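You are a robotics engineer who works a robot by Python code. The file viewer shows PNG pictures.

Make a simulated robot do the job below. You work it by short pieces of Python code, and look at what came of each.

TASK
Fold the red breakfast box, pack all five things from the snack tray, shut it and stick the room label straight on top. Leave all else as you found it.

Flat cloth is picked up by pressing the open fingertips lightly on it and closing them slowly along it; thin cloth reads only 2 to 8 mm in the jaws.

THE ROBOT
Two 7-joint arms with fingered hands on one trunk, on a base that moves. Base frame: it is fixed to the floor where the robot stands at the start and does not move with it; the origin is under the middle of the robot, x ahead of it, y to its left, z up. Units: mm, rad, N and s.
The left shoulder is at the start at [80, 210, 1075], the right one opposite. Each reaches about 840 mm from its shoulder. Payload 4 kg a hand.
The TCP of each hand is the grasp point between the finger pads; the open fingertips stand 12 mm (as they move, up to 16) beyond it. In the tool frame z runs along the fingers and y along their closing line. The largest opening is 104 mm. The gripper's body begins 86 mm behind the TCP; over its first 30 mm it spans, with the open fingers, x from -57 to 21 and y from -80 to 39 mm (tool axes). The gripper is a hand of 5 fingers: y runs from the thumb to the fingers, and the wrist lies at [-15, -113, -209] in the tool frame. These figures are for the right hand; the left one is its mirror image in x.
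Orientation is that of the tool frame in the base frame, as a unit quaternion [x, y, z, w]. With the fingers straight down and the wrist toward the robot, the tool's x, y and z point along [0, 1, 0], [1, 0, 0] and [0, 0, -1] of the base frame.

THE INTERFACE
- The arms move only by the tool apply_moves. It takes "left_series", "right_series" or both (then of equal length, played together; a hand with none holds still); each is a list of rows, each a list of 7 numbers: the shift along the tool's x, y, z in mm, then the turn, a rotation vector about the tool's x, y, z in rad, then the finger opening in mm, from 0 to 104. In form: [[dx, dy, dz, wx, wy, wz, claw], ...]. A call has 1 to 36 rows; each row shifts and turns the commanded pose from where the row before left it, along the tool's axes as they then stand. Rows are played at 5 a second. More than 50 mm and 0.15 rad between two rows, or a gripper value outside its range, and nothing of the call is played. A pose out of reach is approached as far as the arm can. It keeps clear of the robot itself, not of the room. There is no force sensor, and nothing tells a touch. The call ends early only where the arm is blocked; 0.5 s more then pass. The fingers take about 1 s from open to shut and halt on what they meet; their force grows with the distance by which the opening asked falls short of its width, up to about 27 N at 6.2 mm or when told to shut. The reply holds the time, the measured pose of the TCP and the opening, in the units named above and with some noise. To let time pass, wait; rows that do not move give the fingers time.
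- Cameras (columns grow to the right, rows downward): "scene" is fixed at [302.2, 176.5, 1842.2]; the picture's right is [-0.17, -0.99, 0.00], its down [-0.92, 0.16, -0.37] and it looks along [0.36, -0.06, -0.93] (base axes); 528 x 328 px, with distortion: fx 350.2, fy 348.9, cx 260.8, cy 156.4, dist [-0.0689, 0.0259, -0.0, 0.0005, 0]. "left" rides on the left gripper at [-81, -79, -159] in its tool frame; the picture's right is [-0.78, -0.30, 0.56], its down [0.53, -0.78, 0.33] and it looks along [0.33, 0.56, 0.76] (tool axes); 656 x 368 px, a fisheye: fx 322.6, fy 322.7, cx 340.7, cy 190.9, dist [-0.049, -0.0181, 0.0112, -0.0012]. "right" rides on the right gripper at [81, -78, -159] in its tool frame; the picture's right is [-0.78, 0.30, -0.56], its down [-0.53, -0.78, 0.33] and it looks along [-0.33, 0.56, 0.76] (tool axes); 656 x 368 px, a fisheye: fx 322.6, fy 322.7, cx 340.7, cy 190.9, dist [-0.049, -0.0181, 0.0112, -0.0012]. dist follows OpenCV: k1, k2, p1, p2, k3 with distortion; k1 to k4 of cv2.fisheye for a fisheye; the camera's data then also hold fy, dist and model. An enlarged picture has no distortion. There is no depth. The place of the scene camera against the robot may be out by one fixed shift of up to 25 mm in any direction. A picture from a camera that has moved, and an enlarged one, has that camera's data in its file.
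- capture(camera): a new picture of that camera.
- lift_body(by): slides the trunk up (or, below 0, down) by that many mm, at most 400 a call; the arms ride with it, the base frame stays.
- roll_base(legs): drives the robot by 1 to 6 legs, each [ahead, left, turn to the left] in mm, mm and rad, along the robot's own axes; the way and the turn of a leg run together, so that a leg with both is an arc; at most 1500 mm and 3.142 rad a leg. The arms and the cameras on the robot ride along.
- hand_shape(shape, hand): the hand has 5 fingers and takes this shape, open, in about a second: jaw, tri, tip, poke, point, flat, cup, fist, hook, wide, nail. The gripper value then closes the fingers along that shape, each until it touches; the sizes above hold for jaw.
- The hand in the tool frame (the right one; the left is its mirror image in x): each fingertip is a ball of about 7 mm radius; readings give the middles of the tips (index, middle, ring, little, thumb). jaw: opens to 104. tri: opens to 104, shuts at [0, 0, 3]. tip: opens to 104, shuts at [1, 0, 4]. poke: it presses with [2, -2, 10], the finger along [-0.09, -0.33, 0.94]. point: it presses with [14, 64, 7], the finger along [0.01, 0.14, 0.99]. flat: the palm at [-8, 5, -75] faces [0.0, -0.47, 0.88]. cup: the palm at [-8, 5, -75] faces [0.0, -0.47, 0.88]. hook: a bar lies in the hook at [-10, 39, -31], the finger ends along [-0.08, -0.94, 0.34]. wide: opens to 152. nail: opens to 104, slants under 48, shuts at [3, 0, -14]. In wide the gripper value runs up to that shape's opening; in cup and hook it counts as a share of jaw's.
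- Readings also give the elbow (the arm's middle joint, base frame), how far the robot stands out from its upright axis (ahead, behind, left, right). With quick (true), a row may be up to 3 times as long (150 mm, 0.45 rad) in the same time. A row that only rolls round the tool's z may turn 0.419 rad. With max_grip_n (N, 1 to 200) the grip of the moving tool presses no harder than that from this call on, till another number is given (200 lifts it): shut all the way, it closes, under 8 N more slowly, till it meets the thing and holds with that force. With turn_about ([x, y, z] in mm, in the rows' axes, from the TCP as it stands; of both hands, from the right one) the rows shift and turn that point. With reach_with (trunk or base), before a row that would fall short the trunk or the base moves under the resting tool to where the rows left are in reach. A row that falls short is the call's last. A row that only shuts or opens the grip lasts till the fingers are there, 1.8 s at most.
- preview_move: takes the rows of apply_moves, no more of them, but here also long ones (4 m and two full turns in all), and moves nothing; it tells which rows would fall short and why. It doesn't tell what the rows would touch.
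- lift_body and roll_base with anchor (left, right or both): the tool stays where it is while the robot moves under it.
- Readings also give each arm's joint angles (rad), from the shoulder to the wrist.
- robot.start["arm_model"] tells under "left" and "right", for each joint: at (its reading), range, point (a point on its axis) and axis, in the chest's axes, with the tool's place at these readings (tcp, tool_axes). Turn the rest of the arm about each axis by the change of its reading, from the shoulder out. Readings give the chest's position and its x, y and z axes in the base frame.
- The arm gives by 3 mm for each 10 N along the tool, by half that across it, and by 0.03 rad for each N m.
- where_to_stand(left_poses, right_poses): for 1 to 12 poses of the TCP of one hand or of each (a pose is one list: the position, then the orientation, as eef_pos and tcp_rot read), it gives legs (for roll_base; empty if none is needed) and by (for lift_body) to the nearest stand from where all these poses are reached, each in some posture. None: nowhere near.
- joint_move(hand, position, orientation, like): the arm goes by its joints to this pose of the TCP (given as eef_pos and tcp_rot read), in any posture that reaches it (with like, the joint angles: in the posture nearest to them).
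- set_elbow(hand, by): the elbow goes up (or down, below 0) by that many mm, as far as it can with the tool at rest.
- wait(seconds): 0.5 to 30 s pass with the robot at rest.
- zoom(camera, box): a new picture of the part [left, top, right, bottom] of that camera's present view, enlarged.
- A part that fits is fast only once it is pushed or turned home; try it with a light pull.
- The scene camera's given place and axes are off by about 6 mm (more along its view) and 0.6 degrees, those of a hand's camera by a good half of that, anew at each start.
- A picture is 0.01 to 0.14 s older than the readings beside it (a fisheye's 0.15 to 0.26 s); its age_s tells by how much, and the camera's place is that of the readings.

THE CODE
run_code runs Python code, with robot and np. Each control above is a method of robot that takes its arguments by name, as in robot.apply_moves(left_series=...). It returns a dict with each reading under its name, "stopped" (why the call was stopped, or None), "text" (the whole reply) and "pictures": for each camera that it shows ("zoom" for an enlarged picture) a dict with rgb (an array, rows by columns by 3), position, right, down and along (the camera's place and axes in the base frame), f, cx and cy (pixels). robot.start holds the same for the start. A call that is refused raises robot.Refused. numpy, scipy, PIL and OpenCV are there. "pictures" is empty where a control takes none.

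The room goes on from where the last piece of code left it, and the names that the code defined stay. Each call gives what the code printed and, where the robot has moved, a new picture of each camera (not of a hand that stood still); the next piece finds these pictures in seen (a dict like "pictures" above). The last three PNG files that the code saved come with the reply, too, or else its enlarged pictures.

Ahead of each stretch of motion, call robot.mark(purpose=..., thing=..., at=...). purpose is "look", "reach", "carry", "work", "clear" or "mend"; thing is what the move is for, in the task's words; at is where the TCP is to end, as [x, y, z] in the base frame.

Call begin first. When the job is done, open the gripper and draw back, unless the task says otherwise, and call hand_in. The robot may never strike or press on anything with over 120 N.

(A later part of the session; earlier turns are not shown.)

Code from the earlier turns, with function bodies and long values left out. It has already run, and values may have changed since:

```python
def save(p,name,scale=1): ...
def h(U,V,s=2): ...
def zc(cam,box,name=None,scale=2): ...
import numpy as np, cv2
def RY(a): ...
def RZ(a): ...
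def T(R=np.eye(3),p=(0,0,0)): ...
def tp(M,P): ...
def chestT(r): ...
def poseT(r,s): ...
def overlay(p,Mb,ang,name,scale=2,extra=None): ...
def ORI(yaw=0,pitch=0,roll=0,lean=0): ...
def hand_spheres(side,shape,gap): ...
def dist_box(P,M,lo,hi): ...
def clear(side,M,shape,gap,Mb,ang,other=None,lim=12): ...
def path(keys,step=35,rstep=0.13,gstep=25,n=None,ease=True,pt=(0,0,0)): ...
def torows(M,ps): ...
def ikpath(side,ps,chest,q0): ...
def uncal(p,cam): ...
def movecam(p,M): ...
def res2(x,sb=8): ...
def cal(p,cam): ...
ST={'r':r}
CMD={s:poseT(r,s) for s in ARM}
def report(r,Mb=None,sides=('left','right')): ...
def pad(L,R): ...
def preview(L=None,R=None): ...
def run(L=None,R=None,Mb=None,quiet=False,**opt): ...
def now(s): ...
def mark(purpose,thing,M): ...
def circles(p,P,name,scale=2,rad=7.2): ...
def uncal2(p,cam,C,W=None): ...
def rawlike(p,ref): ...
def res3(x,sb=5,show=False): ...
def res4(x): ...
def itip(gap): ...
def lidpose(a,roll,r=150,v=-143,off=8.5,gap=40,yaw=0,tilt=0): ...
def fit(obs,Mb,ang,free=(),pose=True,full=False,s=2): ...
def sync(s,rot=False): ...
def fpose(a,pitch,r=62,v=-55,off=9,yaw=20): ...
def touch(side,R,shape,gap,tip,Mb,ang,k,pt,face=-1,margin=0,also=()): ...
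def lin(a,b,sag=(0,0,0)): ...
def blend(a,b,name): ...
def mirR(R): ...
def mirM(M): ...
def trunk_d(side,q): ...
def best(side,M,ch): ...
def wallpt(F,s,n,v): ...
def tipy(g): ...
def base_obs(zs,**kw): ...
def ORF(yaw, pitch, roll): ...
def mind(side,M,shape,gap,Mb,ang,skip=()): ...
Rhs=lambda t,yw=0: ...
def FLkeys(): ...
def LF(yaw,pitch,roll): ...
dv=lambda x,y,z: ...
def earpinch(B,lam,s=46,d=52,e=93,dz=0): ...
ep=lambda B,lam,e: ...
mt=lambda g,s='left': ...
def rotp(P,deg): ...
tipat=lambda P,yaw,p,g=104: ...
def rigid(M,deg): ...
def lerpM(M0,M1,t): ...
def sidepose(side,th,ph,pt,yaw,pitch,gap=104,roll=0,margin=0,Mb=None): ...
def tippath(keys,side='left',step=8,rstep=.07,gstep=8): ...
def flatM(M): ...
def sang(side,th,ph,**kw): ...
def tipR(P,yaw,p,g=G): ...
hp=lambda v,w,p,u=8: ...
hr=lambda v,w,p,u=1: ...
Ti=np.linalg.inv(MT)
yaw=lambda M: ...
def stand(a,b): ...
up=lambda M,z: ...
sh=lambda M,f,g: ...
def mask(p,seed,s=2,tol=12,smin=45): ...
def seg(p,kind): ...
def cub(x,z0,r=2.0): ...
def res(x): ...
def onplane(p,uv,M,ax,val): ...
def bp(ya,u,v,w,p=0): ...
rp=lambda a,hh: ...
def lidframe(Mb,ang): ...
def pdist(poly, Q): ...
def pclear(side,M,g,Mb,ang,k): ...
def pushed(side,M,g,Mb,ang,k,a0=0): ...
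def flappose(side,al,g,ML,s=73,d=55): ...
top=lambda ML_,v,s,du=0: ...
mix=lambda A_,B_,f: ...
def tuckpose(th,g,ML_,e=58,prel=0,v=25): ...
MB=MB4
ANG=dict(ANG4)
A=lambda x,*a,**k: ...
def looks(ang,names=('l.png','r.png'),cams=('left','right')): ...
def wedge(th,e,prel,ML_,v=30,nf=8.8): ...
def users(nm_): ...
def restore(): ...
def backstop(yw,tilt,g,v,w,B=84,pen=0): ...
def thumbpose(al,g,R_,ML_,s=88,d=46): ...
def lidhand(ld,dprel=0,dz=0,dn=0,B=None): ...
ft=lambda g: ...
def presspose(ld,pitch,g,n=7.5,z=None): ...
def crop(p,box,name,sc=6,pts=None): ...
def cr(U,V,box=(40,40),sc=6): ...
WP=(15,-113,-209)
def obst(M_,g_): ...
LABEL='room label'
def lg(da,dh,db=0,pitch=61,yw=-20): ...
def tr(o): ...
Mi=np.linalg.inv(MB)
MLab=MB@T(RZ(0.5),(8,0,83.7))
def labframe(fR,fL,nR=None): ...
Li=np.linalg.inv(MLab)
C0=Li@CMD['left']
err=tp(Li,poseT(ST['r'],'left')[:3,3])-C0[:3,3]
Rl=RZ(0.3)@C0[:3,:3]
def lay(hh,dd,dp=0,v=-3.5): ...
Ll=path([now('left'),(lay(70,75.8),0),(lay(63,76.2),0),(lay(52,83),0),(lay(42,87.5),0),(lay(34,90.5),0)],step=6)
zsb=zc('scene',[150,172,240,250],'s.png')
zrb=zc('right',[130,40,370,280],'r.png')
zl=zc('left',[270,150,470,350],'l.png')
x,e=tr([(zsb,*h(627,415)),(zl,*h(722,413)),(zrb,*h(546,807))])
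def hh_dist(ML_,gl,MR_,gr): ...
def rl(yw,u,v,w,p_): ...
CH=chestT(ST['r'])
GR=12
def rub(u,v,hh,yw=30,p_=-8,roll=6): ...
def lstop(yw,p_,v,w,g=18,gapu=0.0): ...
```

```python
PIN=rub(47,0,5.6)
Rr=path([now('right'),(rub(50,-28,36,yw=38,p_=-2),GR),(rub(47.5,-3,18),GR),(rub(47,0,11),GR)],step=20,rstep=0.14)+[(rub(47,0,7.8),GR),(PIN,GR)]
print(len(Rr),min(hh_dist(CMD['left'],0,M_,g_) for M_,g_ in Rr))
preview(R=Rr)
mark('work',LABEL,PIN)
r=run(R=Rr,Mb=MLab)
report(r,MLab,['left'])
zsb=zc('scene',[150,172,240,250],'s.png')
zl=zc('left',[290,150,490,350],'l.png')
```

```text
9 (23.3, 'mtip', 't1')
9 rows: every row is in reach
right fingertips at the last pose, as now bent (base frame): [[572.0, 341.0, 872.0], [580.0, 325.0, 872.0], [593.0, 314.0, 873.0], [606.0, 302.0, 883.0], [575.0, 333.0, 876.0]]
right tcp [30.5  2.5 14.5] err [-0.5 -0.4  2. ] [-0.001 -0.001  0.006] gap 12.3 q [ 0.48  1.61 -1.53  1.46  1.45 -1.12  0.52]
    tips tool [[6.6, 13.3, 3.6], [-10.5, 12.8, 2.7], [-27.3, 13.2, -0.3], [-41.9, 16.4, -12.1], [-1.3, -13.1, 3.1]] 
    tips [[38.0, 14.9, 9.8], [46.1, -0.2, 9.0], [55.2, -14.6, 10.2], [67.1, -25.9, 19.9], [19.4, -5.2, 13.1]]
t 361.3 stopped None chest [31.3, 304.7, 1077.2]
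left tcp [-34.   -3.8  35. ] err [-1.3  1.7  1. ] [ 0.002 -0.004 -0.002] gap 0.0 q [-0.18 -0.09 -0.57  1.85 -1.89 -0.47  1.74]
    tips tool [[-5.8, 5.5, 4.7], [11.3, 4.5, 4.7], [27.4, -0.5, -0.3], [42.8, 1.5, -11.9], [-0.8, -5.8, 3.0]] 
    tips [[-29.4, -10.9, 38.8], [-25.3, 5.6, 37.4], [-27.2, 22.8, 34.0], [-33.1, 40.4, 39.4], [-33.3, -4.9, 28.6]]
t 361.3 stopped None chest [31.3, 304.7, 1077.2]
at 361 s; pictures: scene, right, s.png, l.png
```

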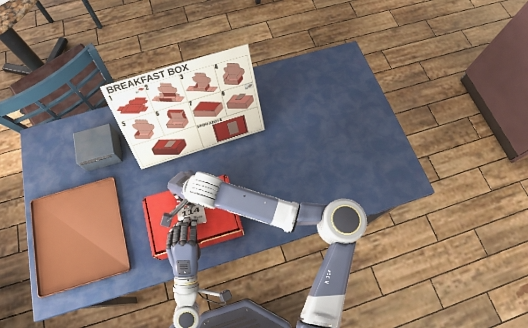

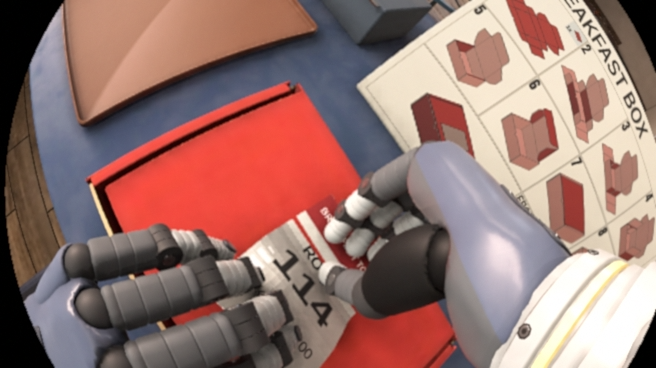

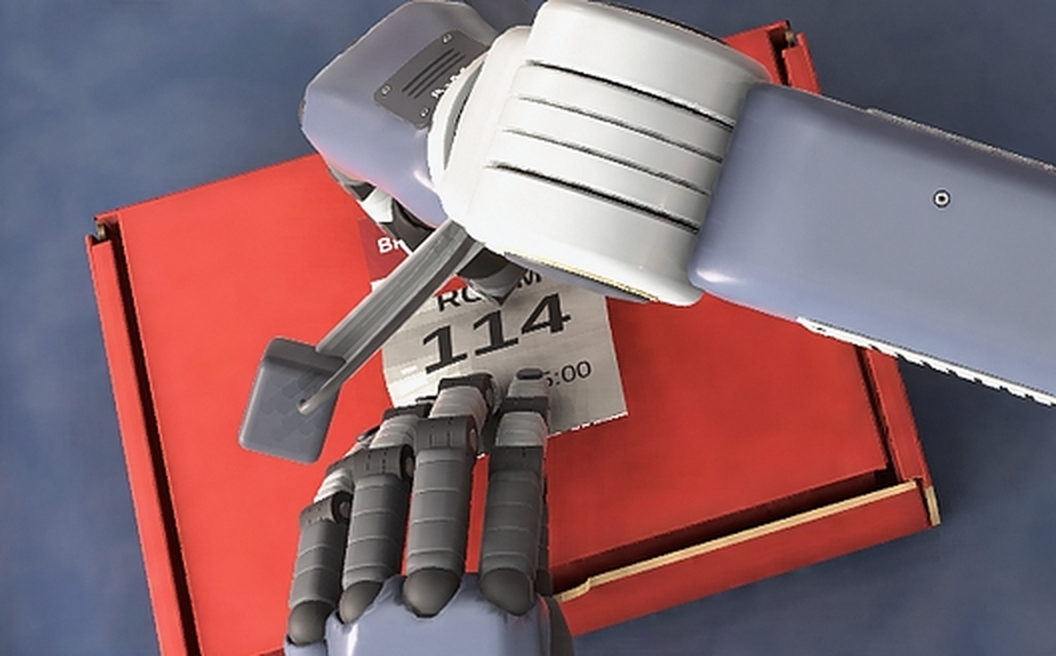

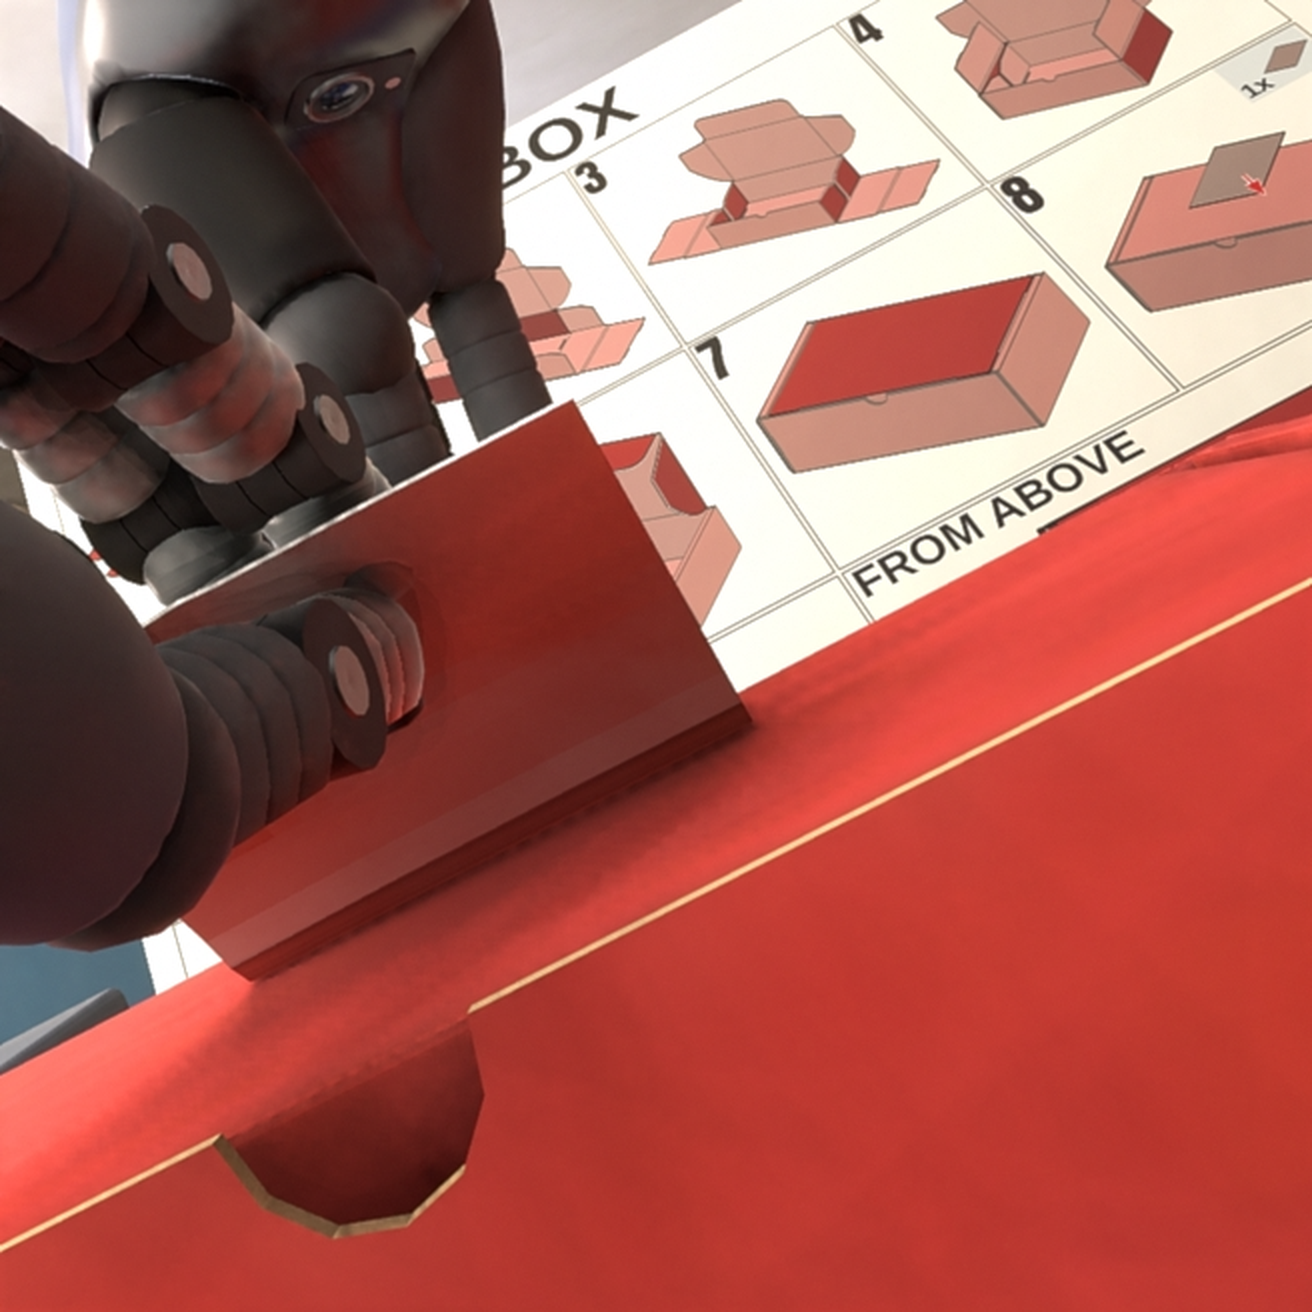

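```python
zrb=zc('right',[215,165,415,365],'r.png')
zs3=zc('scene',[172,182,212,216],'s.png')
```

```text
at 361 s; pictures: r.png, s.png
```

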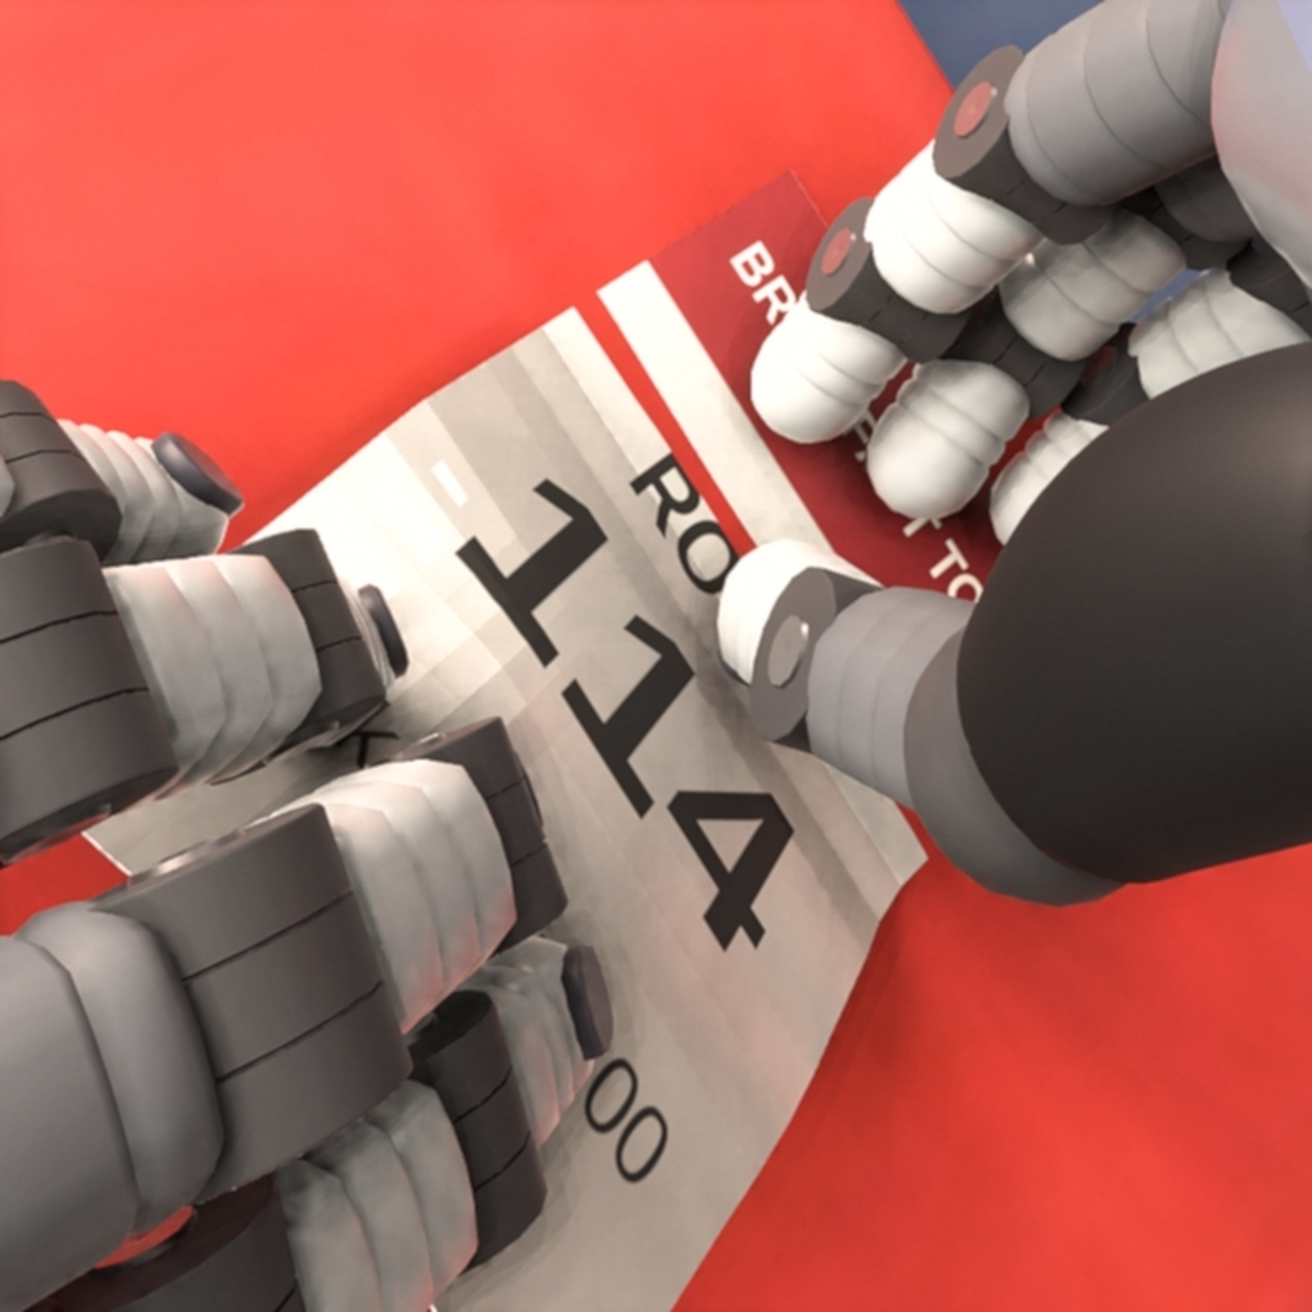

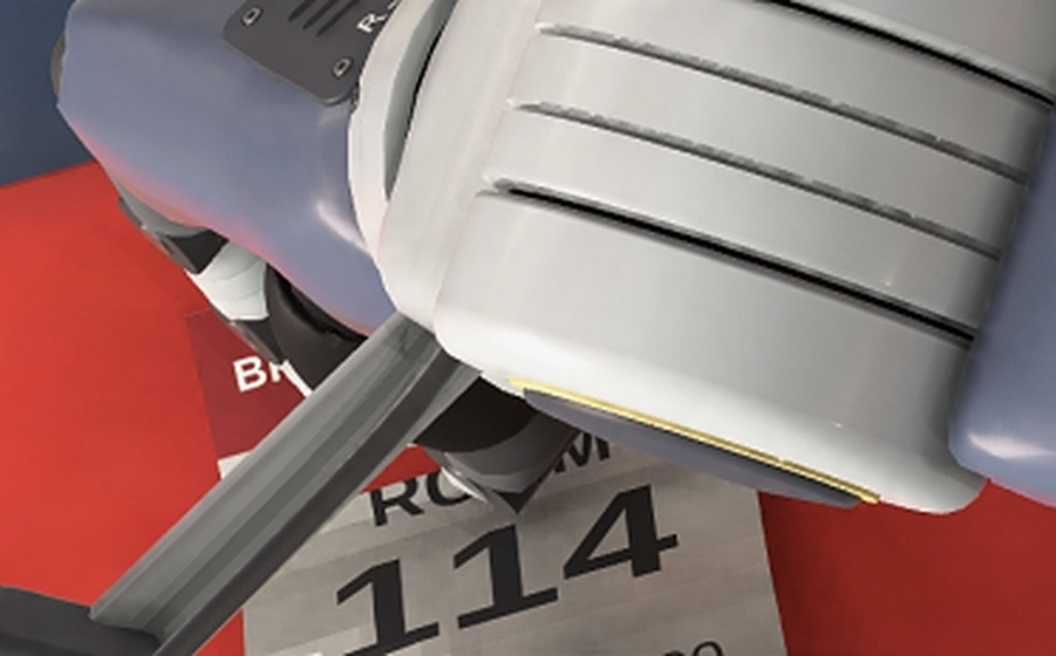

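```python
pts=[onplane(zrb,uv,MLab,2,1.0) for uv in ((792,170),(598,291),(648,260),(830,548),(890,62),(950,90),(897,2))]
print(np.round(pts,1))
a_=pts[0]-pts[1];b_=pts[2]-pts[3];print(np.degrees(np.arctan2(a_[1],a_[0])),np.degrees(np.arctan2(-b_[0],b_[1])))
print(onplane(zs3,(186,315),MLab,2,1.0),onplane(zs3,(219,459),MLab,2,1.0))
```

```text
[[54.2 35.9  1. ]
 [24.  35.7  1. ]
 [31.4 35.8  1. ]
 [31.6 -4.4  1. ]
 [75.  41.2  1. ]
 [80.7 33.9  1. ]
 [80.9 47.5  1. ]]
0.2919733126294408 0.34293372284519713
[52.5467448  38.40350682  1.        ] [29.70951442 38.17694589  1.        ]
at 361 s; pictures: none, as the robot has not moved
```

```python
LS=lstop(-26,58,-8,58,g=18,gapu=-0.5)
Cl=CMD['left']
def offs(M_,du,dv_,dw,R_=None): return T(M_[:3,:3] if R_ is None else R_,M_[:3,3]+MB[:3,:3]@A([du,dv_,dw]))
Ra_,Rb_=Cl[:3,:3],LS[:3,:3]
L1=[(offs(Cl,-1,0,3),9),(offs(Cl,-2,0,6),18),(offs(Cl,-5,0,7),18)]
kl=[L1[-1],(offs(Cl,-32,0,6,mix(Ra_,Rb_,.15)),18),(offs(Cl,-68,0,-2,mix(Ra_,Rb_,.5)),18),(offs(LS,-11,0,22,mix(Ra_,Rb_,.9)),18),(offs(LS,-4,0,3),18),(LS,18)]
Ll=L1+path(kl,step=13)
for M_,g_ in Ll: print(tp(Li,M_[:3,3]).round(0),g_,clear('left',M_,'jaw',g_,MB,ANG,lim=20)[:2],hh_dist(M_,g_,CMD['right'],GR))
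print(obst(LS,18),[hh_dist(LS,18,rub(-50,v_,6),GR) for v_ in (20,0,-20)],tp(Mi@LS,A([[-6,16.3,4],[11,16.3,4],[27,17,0],[0,-16.5,3]])).round(0))
preview(L=Ll)
```

```text
[-34.  -5.  37.] 9 [('F', 't1', 13.7), ('lid', 't1', 12.8)] (21.9, 'mtip', 't1')
[-35.  -5.  40.] 18 [('F', 't1', 15.0), ('lid', 't2', 13.3)] (20.7, 'mtip', 't1')
[-38.  -5.  41.] 18 [('F', 't1', 15.6), ('lid', 't2', 14.3)] (23.4, 'mtip', 't1')
[-44.  -5.  41.] 18.0 [('F', 't1', 16.0), ('lid', 't2', 14.4)] (29.1, 'mtip', 't1')
[-56.  -5.  40.] 18.0 [('F', 't1', 15.9), ('lid', 't2', 14.2)] (40.5, 'mtip', 't1')
[-68.  -5.  40.] 18.0 [('F', 't2', 15.6), ('lid', 't2', 14.9)] (52.0, 'mtip', 't1')
[-81.  -5.  38.] 18.0 [('F', 'ttip', 14.4), ('lid', 'ttip', 14.8)] (64.1, 'mtip', 't1')
[-93.  -5.  35.] 18.0 [('F', 'ttip', 13.5), ('lid', 'ttip', 18.9)] (75.9, 'mtip', 't1')
[-103.   -5.   31.] 18.0 [('F', 'ttip', 16.9)] (85.8, 'mtip', 't1')
[-113.   -6.   23.] 18.0 [] (95.4, 'rtip', 't1')
[-122.   -6.   13.] 18.0 [] (104.2, 'rtip', 't1')
[-127.   -7.    1.] 18.0 [('F', 'rtip', 17.7)] (109.8, 'rtip', 't2')
[-127.   -7.  -10.] 18.0 [('F', 'rtip', 11.4)] (110.5, 'rtip', 't2')
[-122.   -7.  -22.] 18.0 [('F', 'rtip', 4.9), ('lid', 'rtip', 16.2)] (107.7, 'rtip', 't2')
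[-117.   -7.  -26.] 18.0 [('F', 'rtip', 0.2), ('lid', 'rtip', 13.3)] (104.3, 'rtip', 't2')
{'table': ('wrist', 15), 'card': ('rtip', 307), 'disp': ('ltip', 368), 'label': ('ltip', 354)} [(11.6, 'r2', 'ttip'), (15.3, 'm2', 'ttip'), (23.5, 'm2', 'ttip')] [[-101.  -19.   70.]
 [ -93.   -3.   70.]
 [ -89.   12.   72.]
 [-115.   -5.   42.]]
15 rows: every row is in reach
left fingertips at the last pose, as now bent (base frame): [[430.0, 300.0, 841.0], [436.0, 317.0, 840.0], [435.0, 334.0, 838.0], [432.0, 351.0, 846.0], [425.0, 308.0, 831.0]]
at 361 s; pictures: scene
```

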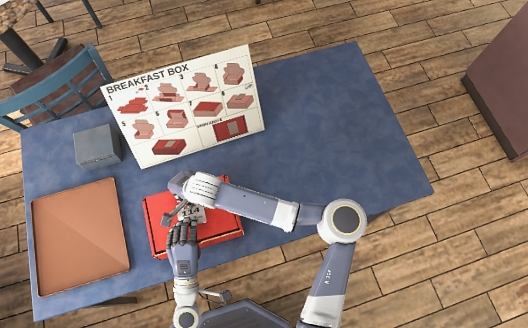

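```python
LS=lstop(-26,58,-14,51,g=18,gapu=-0.5)
La=L1+path([L1[-1],(offs(Cl,-44,0,5,mix(Ra_,Rb_,.25)),18)],step=11)
mark('clear',LABEL,La[-1][0])
r=run(L=La,Mb=MLab)
zrb=zc('right',[190,145,410,365],'r.png')
zl=zc('left',[290,150,490,350],'l.png')
```

```text
left tcp [-78.   -2.7  38.4] err [-1.3  2.4 -0.6] [ 0.003 -0.004 -0.001] gap 16.9 q [-0.29 -0.22 -0.5   2.01 -1.76 -0.43  1.56]
    tips tool [[-5.9, 16.2, 3.5], [10.7, 15.1, 4.2], [27.3, 17.2, 0.0], [42.7, 19.4, -11.9], [-0.3, -17.3, 3.7]] 
    tips [[-70.8, -11.1, 52.1], [-65.5, 4.6, 50.6], [-63.3, 21.4, 54.0], [-68.2, 39.3, 60.4], [-81.2, -2.2, 21.0]]
t 363.3 stopped None chest [31.0, 304.8, 1076.7]
at 363 s; pictures: scene, left, r.png, l.png
```

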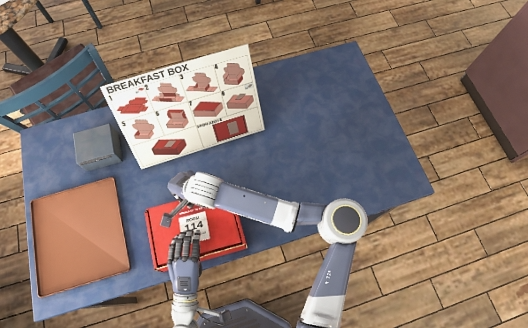

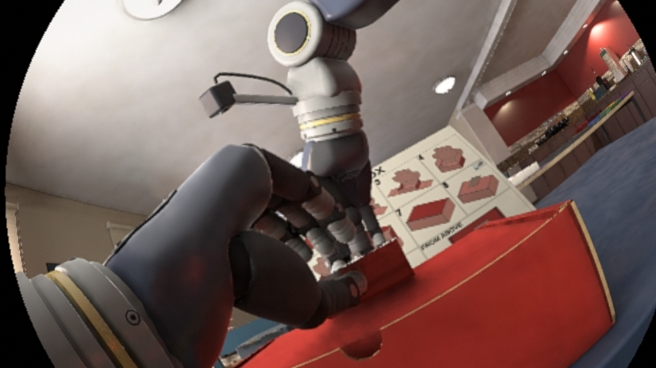

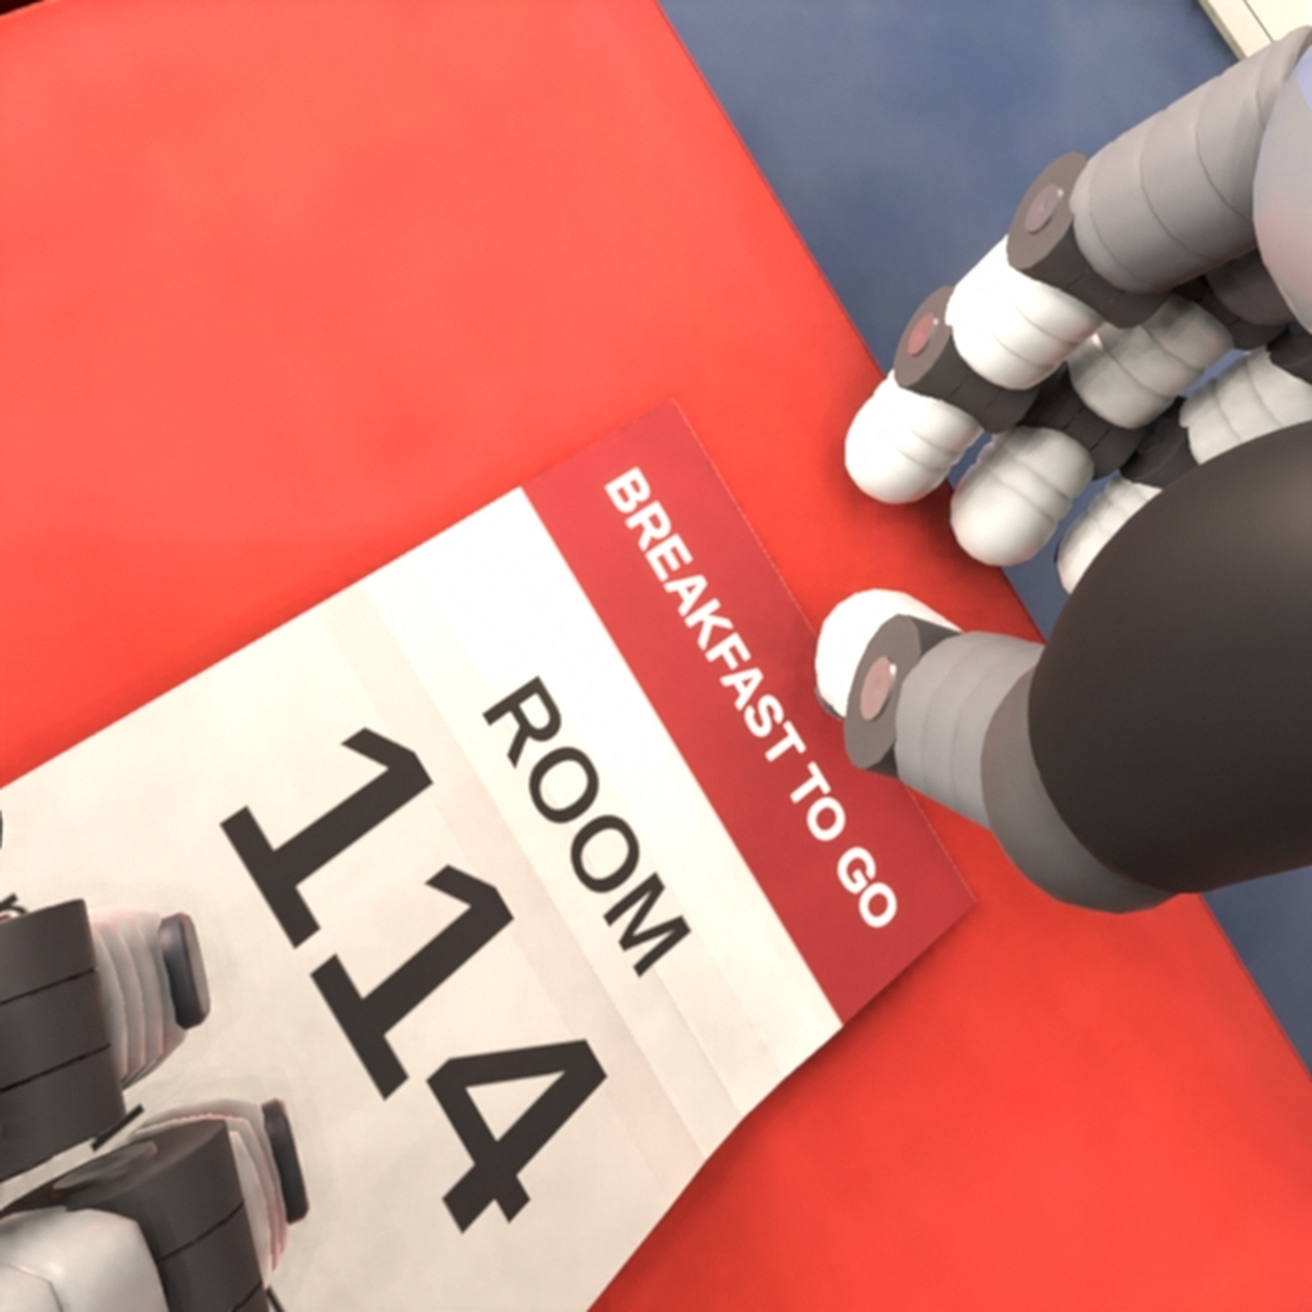

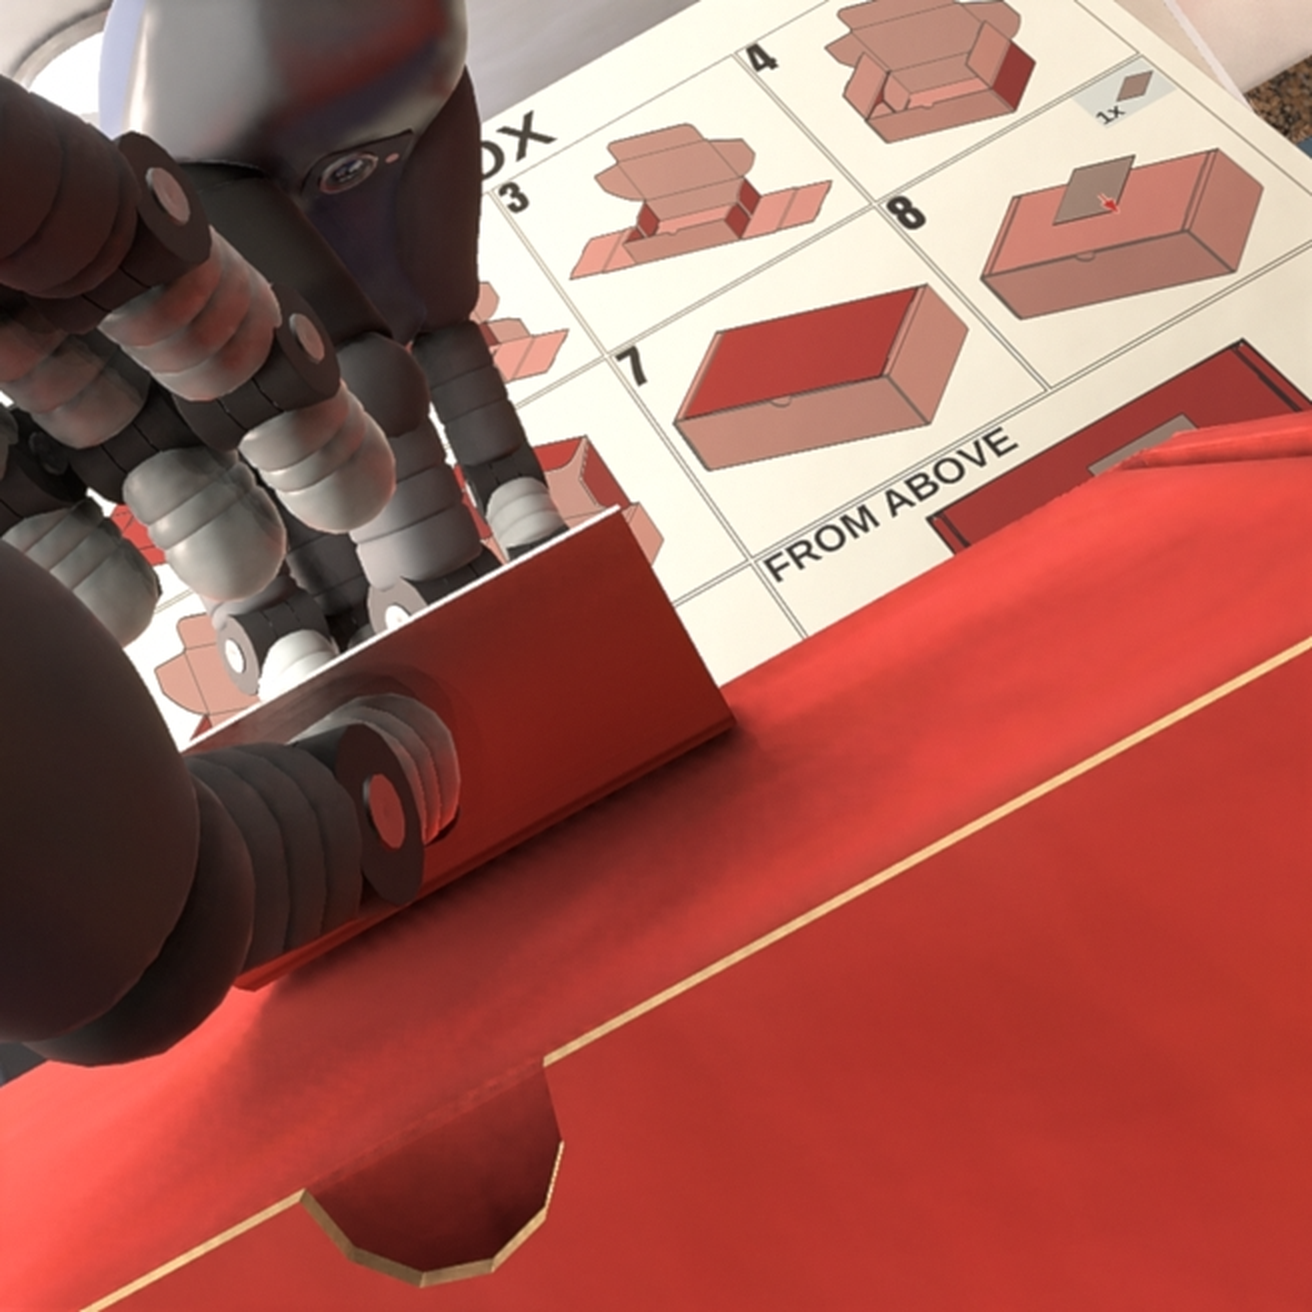

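```python
zsb=zc('scene',[140,185,255,280],'s.png')
pr=cal(robot.capture(camera='right')['pictures']['right'],'right');save(pr,'r.png',2)
zl2=zc('left',[310,235,430,355],'l.png')
for nm,uv in (('fL',(673,397)),('fR',(977,903)),('band L',(521,487)),('band R',(845,1027)),('back1',(660,0)),('back2',(885,372)),('back3',(1200,895)),('back4',(1311,1075))):
    print(nm,onplane(zrb,uv,MLab,2,0.7).round(1))
report(ST['r'],MLab)
```

```text
fL [17.4 35.2  0.7]
fR [ 16.  -40.6   0.7]
band L [-5.1 35.7  0.7]
band R [ -6.3 -40.7   0.7]
back1 [46.1 83.   0.7]
back2 [45.2 22.8  0.7]
back3 [ 43.7 -61.    0.7]
back4 [ 43.5 -89.8   0.7]
left tcp [-78.   -2.7  38.4] err [-1.3  2.4 -0.6] [ 0.003 -0.004 -0.001] gap 16.9 q [-0.29 -0.22 -0.5   2.01 -1.76 -0.43  1.56]
    tips tool [[-5.9, 16.2, 3.5], [10.7, 15.1, 4.2], [27.3, 17.2, 0.0], [42.7, 19.4, -11.9], [-0.3, -17.3, 3.7]] 
    tips [[-70.8, -11.1, 52.1], [-65.5, 4.6, 50.6], [-63.3, 21.4, 54.0], [-68.2, 39.3, 60.4], [-81.2, -2.2, 21.0]]
right tcp [29.1  3.2 15.4] err [-1.8  0.3  2.9] [-0.001 -0.001  0.006] gap 12.6 q [ 0.48  1.62 -1.55  1.46  1.46 -1.11  0.52]
    tips tool [[6.6, 13.3, 3.6], [-11.1, 12.7, 3.5], [-27.3, 13.2, -0.3], [-41.9, 16.4, -12.1], [-1.3, -13.1, 3.1]] 
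    tips [[36.7, 15.6, 10.7], [44.8, 0.0, 9.1], [53.8, -13.8, 11.1], [65.7, -25.1, 20.8], [18.0, -4.4, 14.0]]
t 363.3 stopped None chest [31.0, 304.8, 1076.7]
at 363 s; pictures: s.png, r.png, l.png
```

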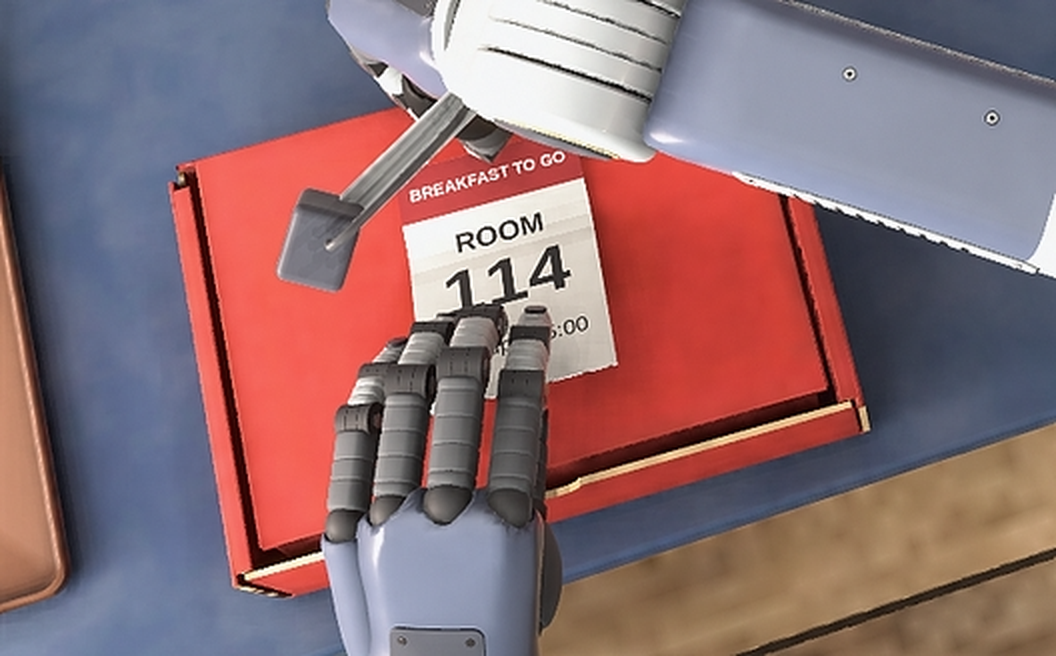

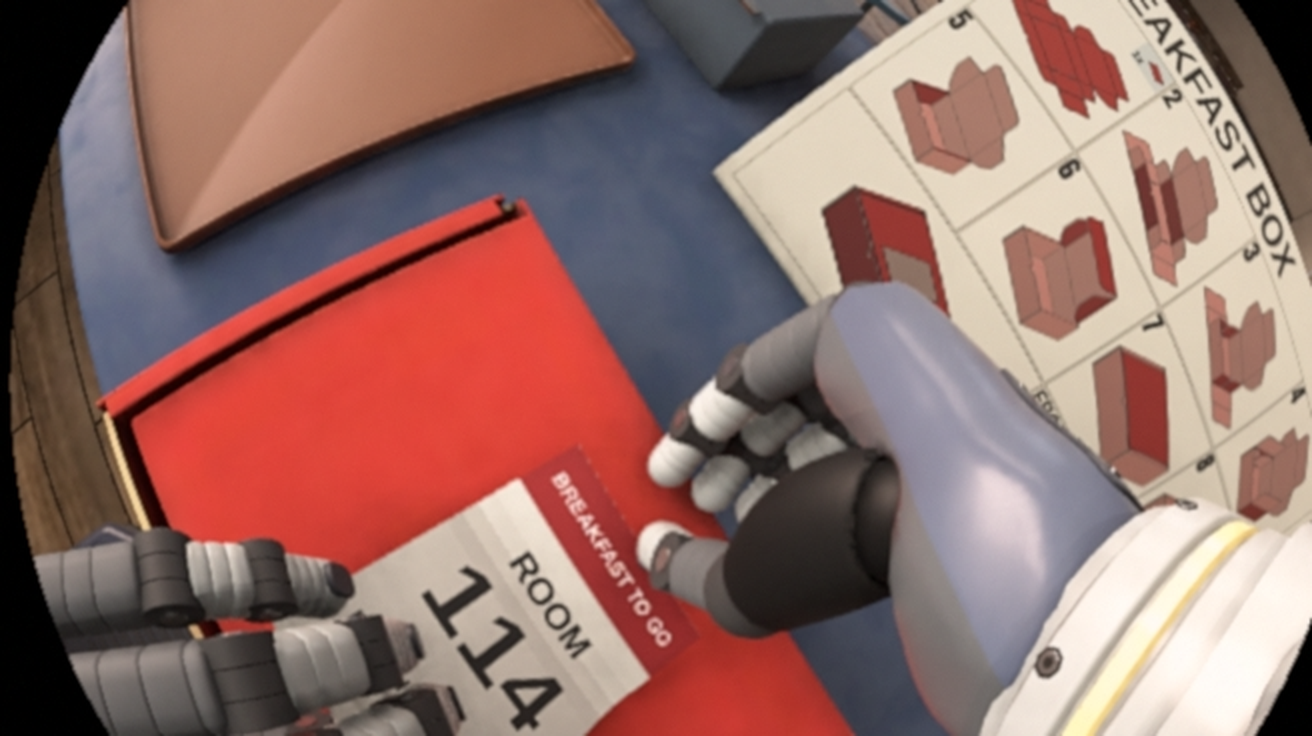

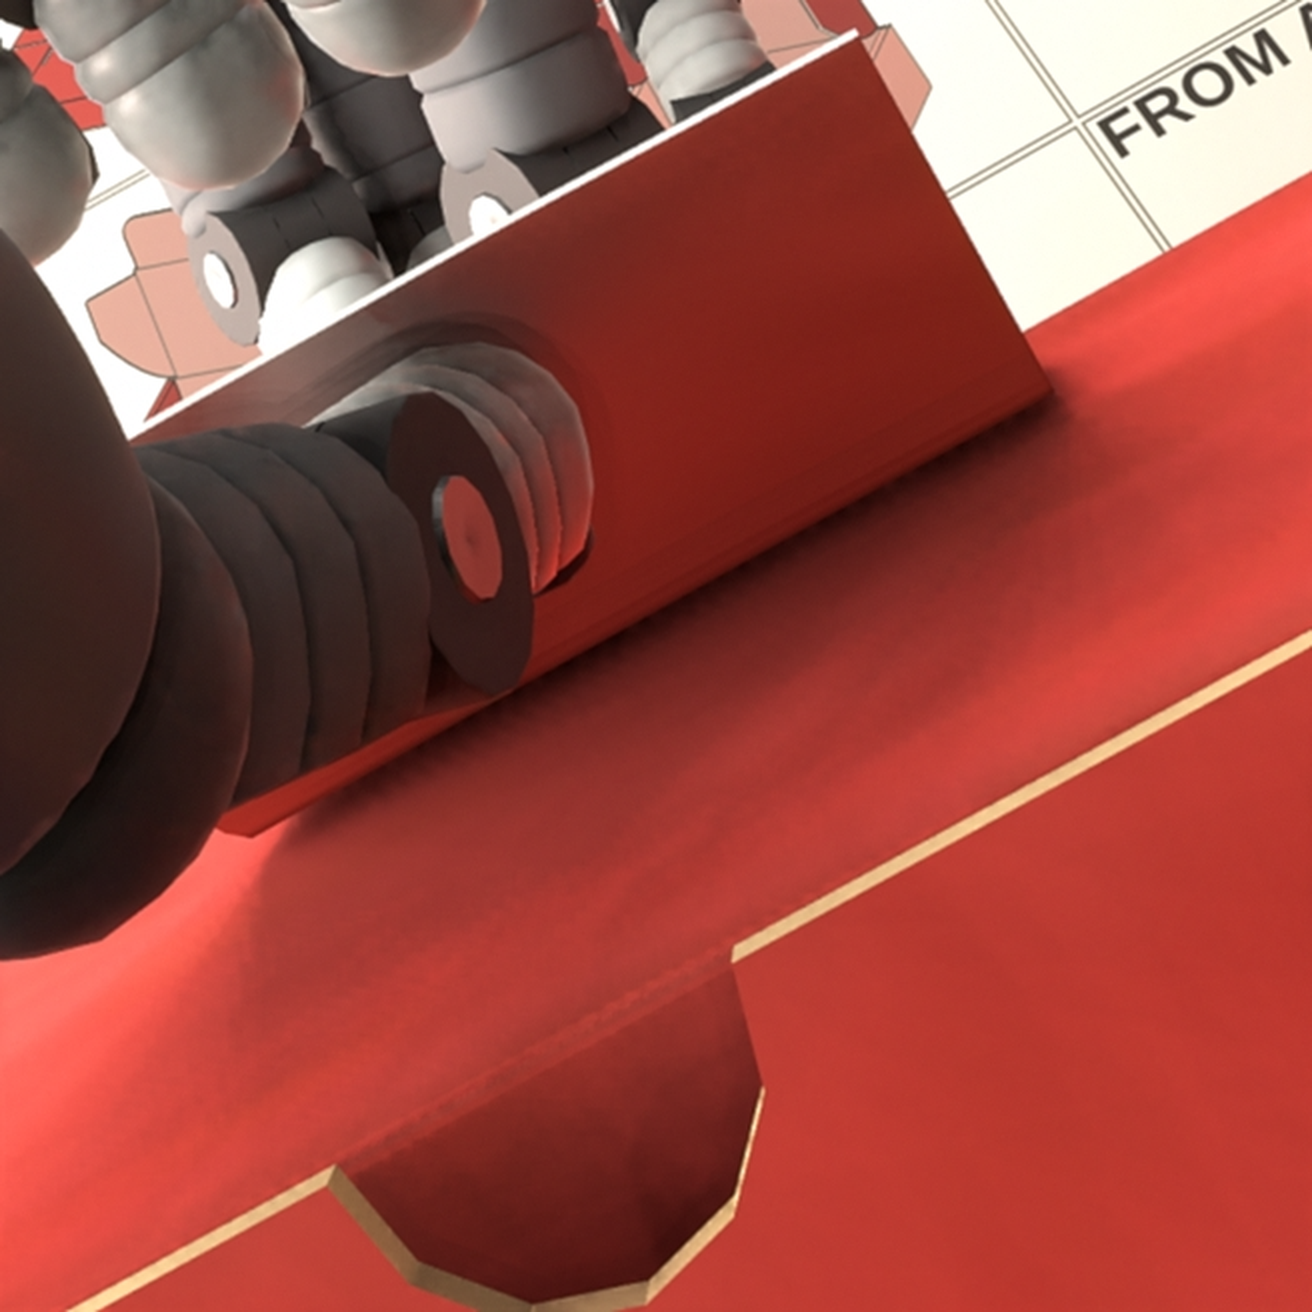

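```python
x,e=tr([(zsb,*h(617,365)),(zl2,*h(856,32))]);print('nR',tp(Li,x).round(1),e)
sp={nm:onplane(zsb,uv,MLab,2,0) for nm,uv in (('lid nL',(259,549)),('lid nR',(829,389)),('back L',(195,161)),('back mid',(395,108)),('F L',(243,576)),('F R',(853,404)))}
for k,v in sp.items(): print(k,v.round(1))
print(onplane(pr,(132,421),MLab,2,0).round(1),onplane(pr,(533,222),MLab,2,0).round(1))
obs=[(zsb,'F',(-162.2,122.6,1.5),(243,576)),(zsb,'F',(-162.2,-122.6,1.5),(853,404)),(zsb,'B',(162.7,122.6,1.5),(178,167)),(pr,'B',(162.7,122.6,1.5),(522,202)),(pr,'F',(-162.2,122.6,1.5),(106,414)),(zsb,'lid',(323.4,114.7,0),(259,549)),(zsb,'lid',(323.4,-114.7,0),(829,389)),(pr,'lid',(323.4,114.7,0),(132,421))]
Mb2,an2=fit(obs,MB,ANG,free=('B','lid'))
print(tp(Ti,Mb2[:3,3]),tp(Ti@Mb2,A([[-83,127,0],[-83,-127,0]])).round(0))
```

```text
nR [-92.  -34.7  29.9] [[0.1, -0.0], [-0.1, 0.1]]
lid nL [-115.1  119.     0. ]
lid nR [-120.5 -111.2    0. ]
back L [ 45.  115.8   0. ]
back mid [43.3 31.7  0. ]
F L [-123.3  126.9    0. ]
F R [-129.  -118.8    0. ]
[-112.9  114.5    0. ] [ 44.9 110.1  -0. ]
fit [-38.    1.4  -0.8] {'B': np.float64(84.3), 'lid': np.float64(98.0)}  res [1.1, -0.1, 0.2, -0.2, 0.6, -1.3, -1.2, -2.3, -1.4, -3.3, 2.7, -0.1, 0.2, 0.3, -0.4, -1.0]
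[107.25579099 738.59729242   0.        ] [[ 30. 869.   0.]
 [ 19. 615.   0.]]
at 363 s; pictures: none, as the robot has not moved
```

```python
MB0=MB.copy();MLab0=MLab.copy()
MB=MB0@T(RZ(-1.0),(-37.3,1.0,0));MLab=MB@T(RZ(0.3),(8,0,83.7));Mi=np.linalg.inv(MB);Li=np.linalg.inv(MLab)
print(tp(Li@MLab0,A([[17.4,35.2,0],[16,-40.6,0],[-92,-34.7,29.9],[-81.2,-2.2,21]])).round(1))
for yw,p_ in ((30,-8),(45,-5),(60,-3),(70,0)):
    for u_ in (36,30):
        M_=rub(u_,0,2,yw=yw,p_=p_)
        print(yw,p_,u_,hh_dist(CMD['left'],18,M_,GR),best('right',M_,CH),tp(Li@M_,A([[6,GR/2+7.3,4],[-27,GR/2+8,0],[0,-GR/2-7.5,3]])).round(0).tolist())
```

```text
[[ 54.   35.2   0. ]
 [ 54.2 -40.7   0. ]
 [-53.9 -37.   29.9]
 [-43.8  -4.3  21. ]]
30 -8 36 (12.9, 'mtip', 't1') 0.70 [[28.0, 15.0, 4.0], [45.0, -14.0, 4.0], [8.0, -4.0, 8.0]]
30 -8 30 (7.5, 'mtip', 't1') 0.70 [[22.0, 15.0, 4.0], [39.0, -14.0, 4.0], [2.0, -4.0, 8.0]]
45 -5 36 (18.1, 'itip', 't1') 0.76 [[24.0, 12.0, 4.0], [48.0, -11.0, 4.0], [10.0, -11.0, 6.0]]
45 -5 30 (12.2, 'itip', 't1') 0.76 [[18.0, 12.0, 4.0], [42.0, -11.0, 4.0], [4.0, -11.0, 6.0]]
60 -3 36 (25.9, 'itip', 't1') 0.78 [[21.0, 9.0, 4.0], [51.0, -7.0, 4.0], [13.0, -18.0, 6.0]]
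60 -3 30 (20.3, 'itip', 't1') 0.78 [[15.0, 9.0, 4.0], [45.0, -7.0, 4.0], [7.0, -18.0, 6.0]]
70 0 36 (32.5, 'itip', 't0') 0.76 [[20.0, 6.0, 4.0], [52.0, -5.0, 4.0], [17.0, -21.0, 4.0]]
70 0 30 (27.1, 'itip', 't0') 0.77 [[14.0, 6.0, 4.0], [46.0, -5.0, 4.0], [11.0, -21.0, 4.0]]
at 363 s; pictures: none, as the robot has not moved
```

```python
HOLD=rub(31,5,1.8,yw=70,p_=1)
Rr=path([now('right'),(offs(CMD['right'],-3,0,12),GR),(rub(48,3,23,yw=55,p_=-3),GR),(rub(32,5,16,yw=69,p_=1),GR),(rub(31,5,10,yw=70,p_=1),GR)],step=14,rstep=0.13)+[(rub(31,5,5.5,yw=70,p_=1),GR),(HOLD,GR)]
print(len(Rr),min(hh_dist(CMD['left'],18,M_,g_) for M_,g_ in Rr),[round(float(tp(Li@M_,(-11,13.3,4))[2]),1) for M_,_ in Rr])
preview(R=Rr)
mark('mend',LABEL,HOLD)
r=run(R=Rr,Mb=MLab)
report(r,MLab,['left'])
zl=zc('left',[300,170,480,350],'l.png')
pr=cal(robot.capture(camera='right')['pictures']['right'],'right');overlay(pr,MB,ANG,'r.png')
```

```text
10 (25.9, 'itip', 't0') [13.5, 19.1, 21.1, 22.4, 23.0, 21.2, 16.2, 10.0, 5.5, 1.8]
10 rows: every row is in reach
right fingertips at the last pose, as now bent (base frame): [[520.0, 335.0, 867.0], [537.0, 331.0, 865.0], [552.0, 327.0, 868.0], [569.0, 326.0, 878.0], [520.0, 309.0, 867.0]]
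right tcp [15.7 -2.9 10.8] err [-0.9  1.1  4.1] [ 0.006 -0.005  0.002] gap 13.3 q [ 0.64  1.43 -1.42  1.53  1.73 -1.11 -0.34]
    tips tool [[6.6, 13.3, 3.6], [-10.3, 12.2, 3.1], [-27.3, 13.2, -0.3], [-41.9, 16.4, -12.1], [-0.3, -13.8, 2.6]] 
    tips [[13.7, 12.0, 8.2], [29.2, 5.3, 7.0], [45.7, 0.3, 8.7], [61.5, -2.3, 19.0], [11.0, -15.9, 7.8]]
t 365.6 stopped None chest [30.6, 303.8, 1078.1]
left tcp [-42.3  -4.3  40.2] err [-3.   2.8  1.2] [ 0.005 -0.005  0.001] gap 17.7 q [-0.29 -0.22 -0.5   2.01 -1.76 -0.43  1.56]
    tips tool [[-5.9, 16.2, 3.5], [10.7, 15.1, 4.2], [27.3, 17.2, 0.0], [42.7, 19.4, -11.9], [-0.3, -17.3, 3.7]] 
    tips [[-34.9, -12.5, 53.9], [-30.0, 3.3, 52.4], [-28.2, 20.1, 55.8], [-33.5, 37.9, 62.3], [-45.5, -3.8, 22.8]]
t 365.6 stopped None chest [30.6, 303.8, 1078.1]
at 366 s; pictures: scene, right, l.png, r.png
```

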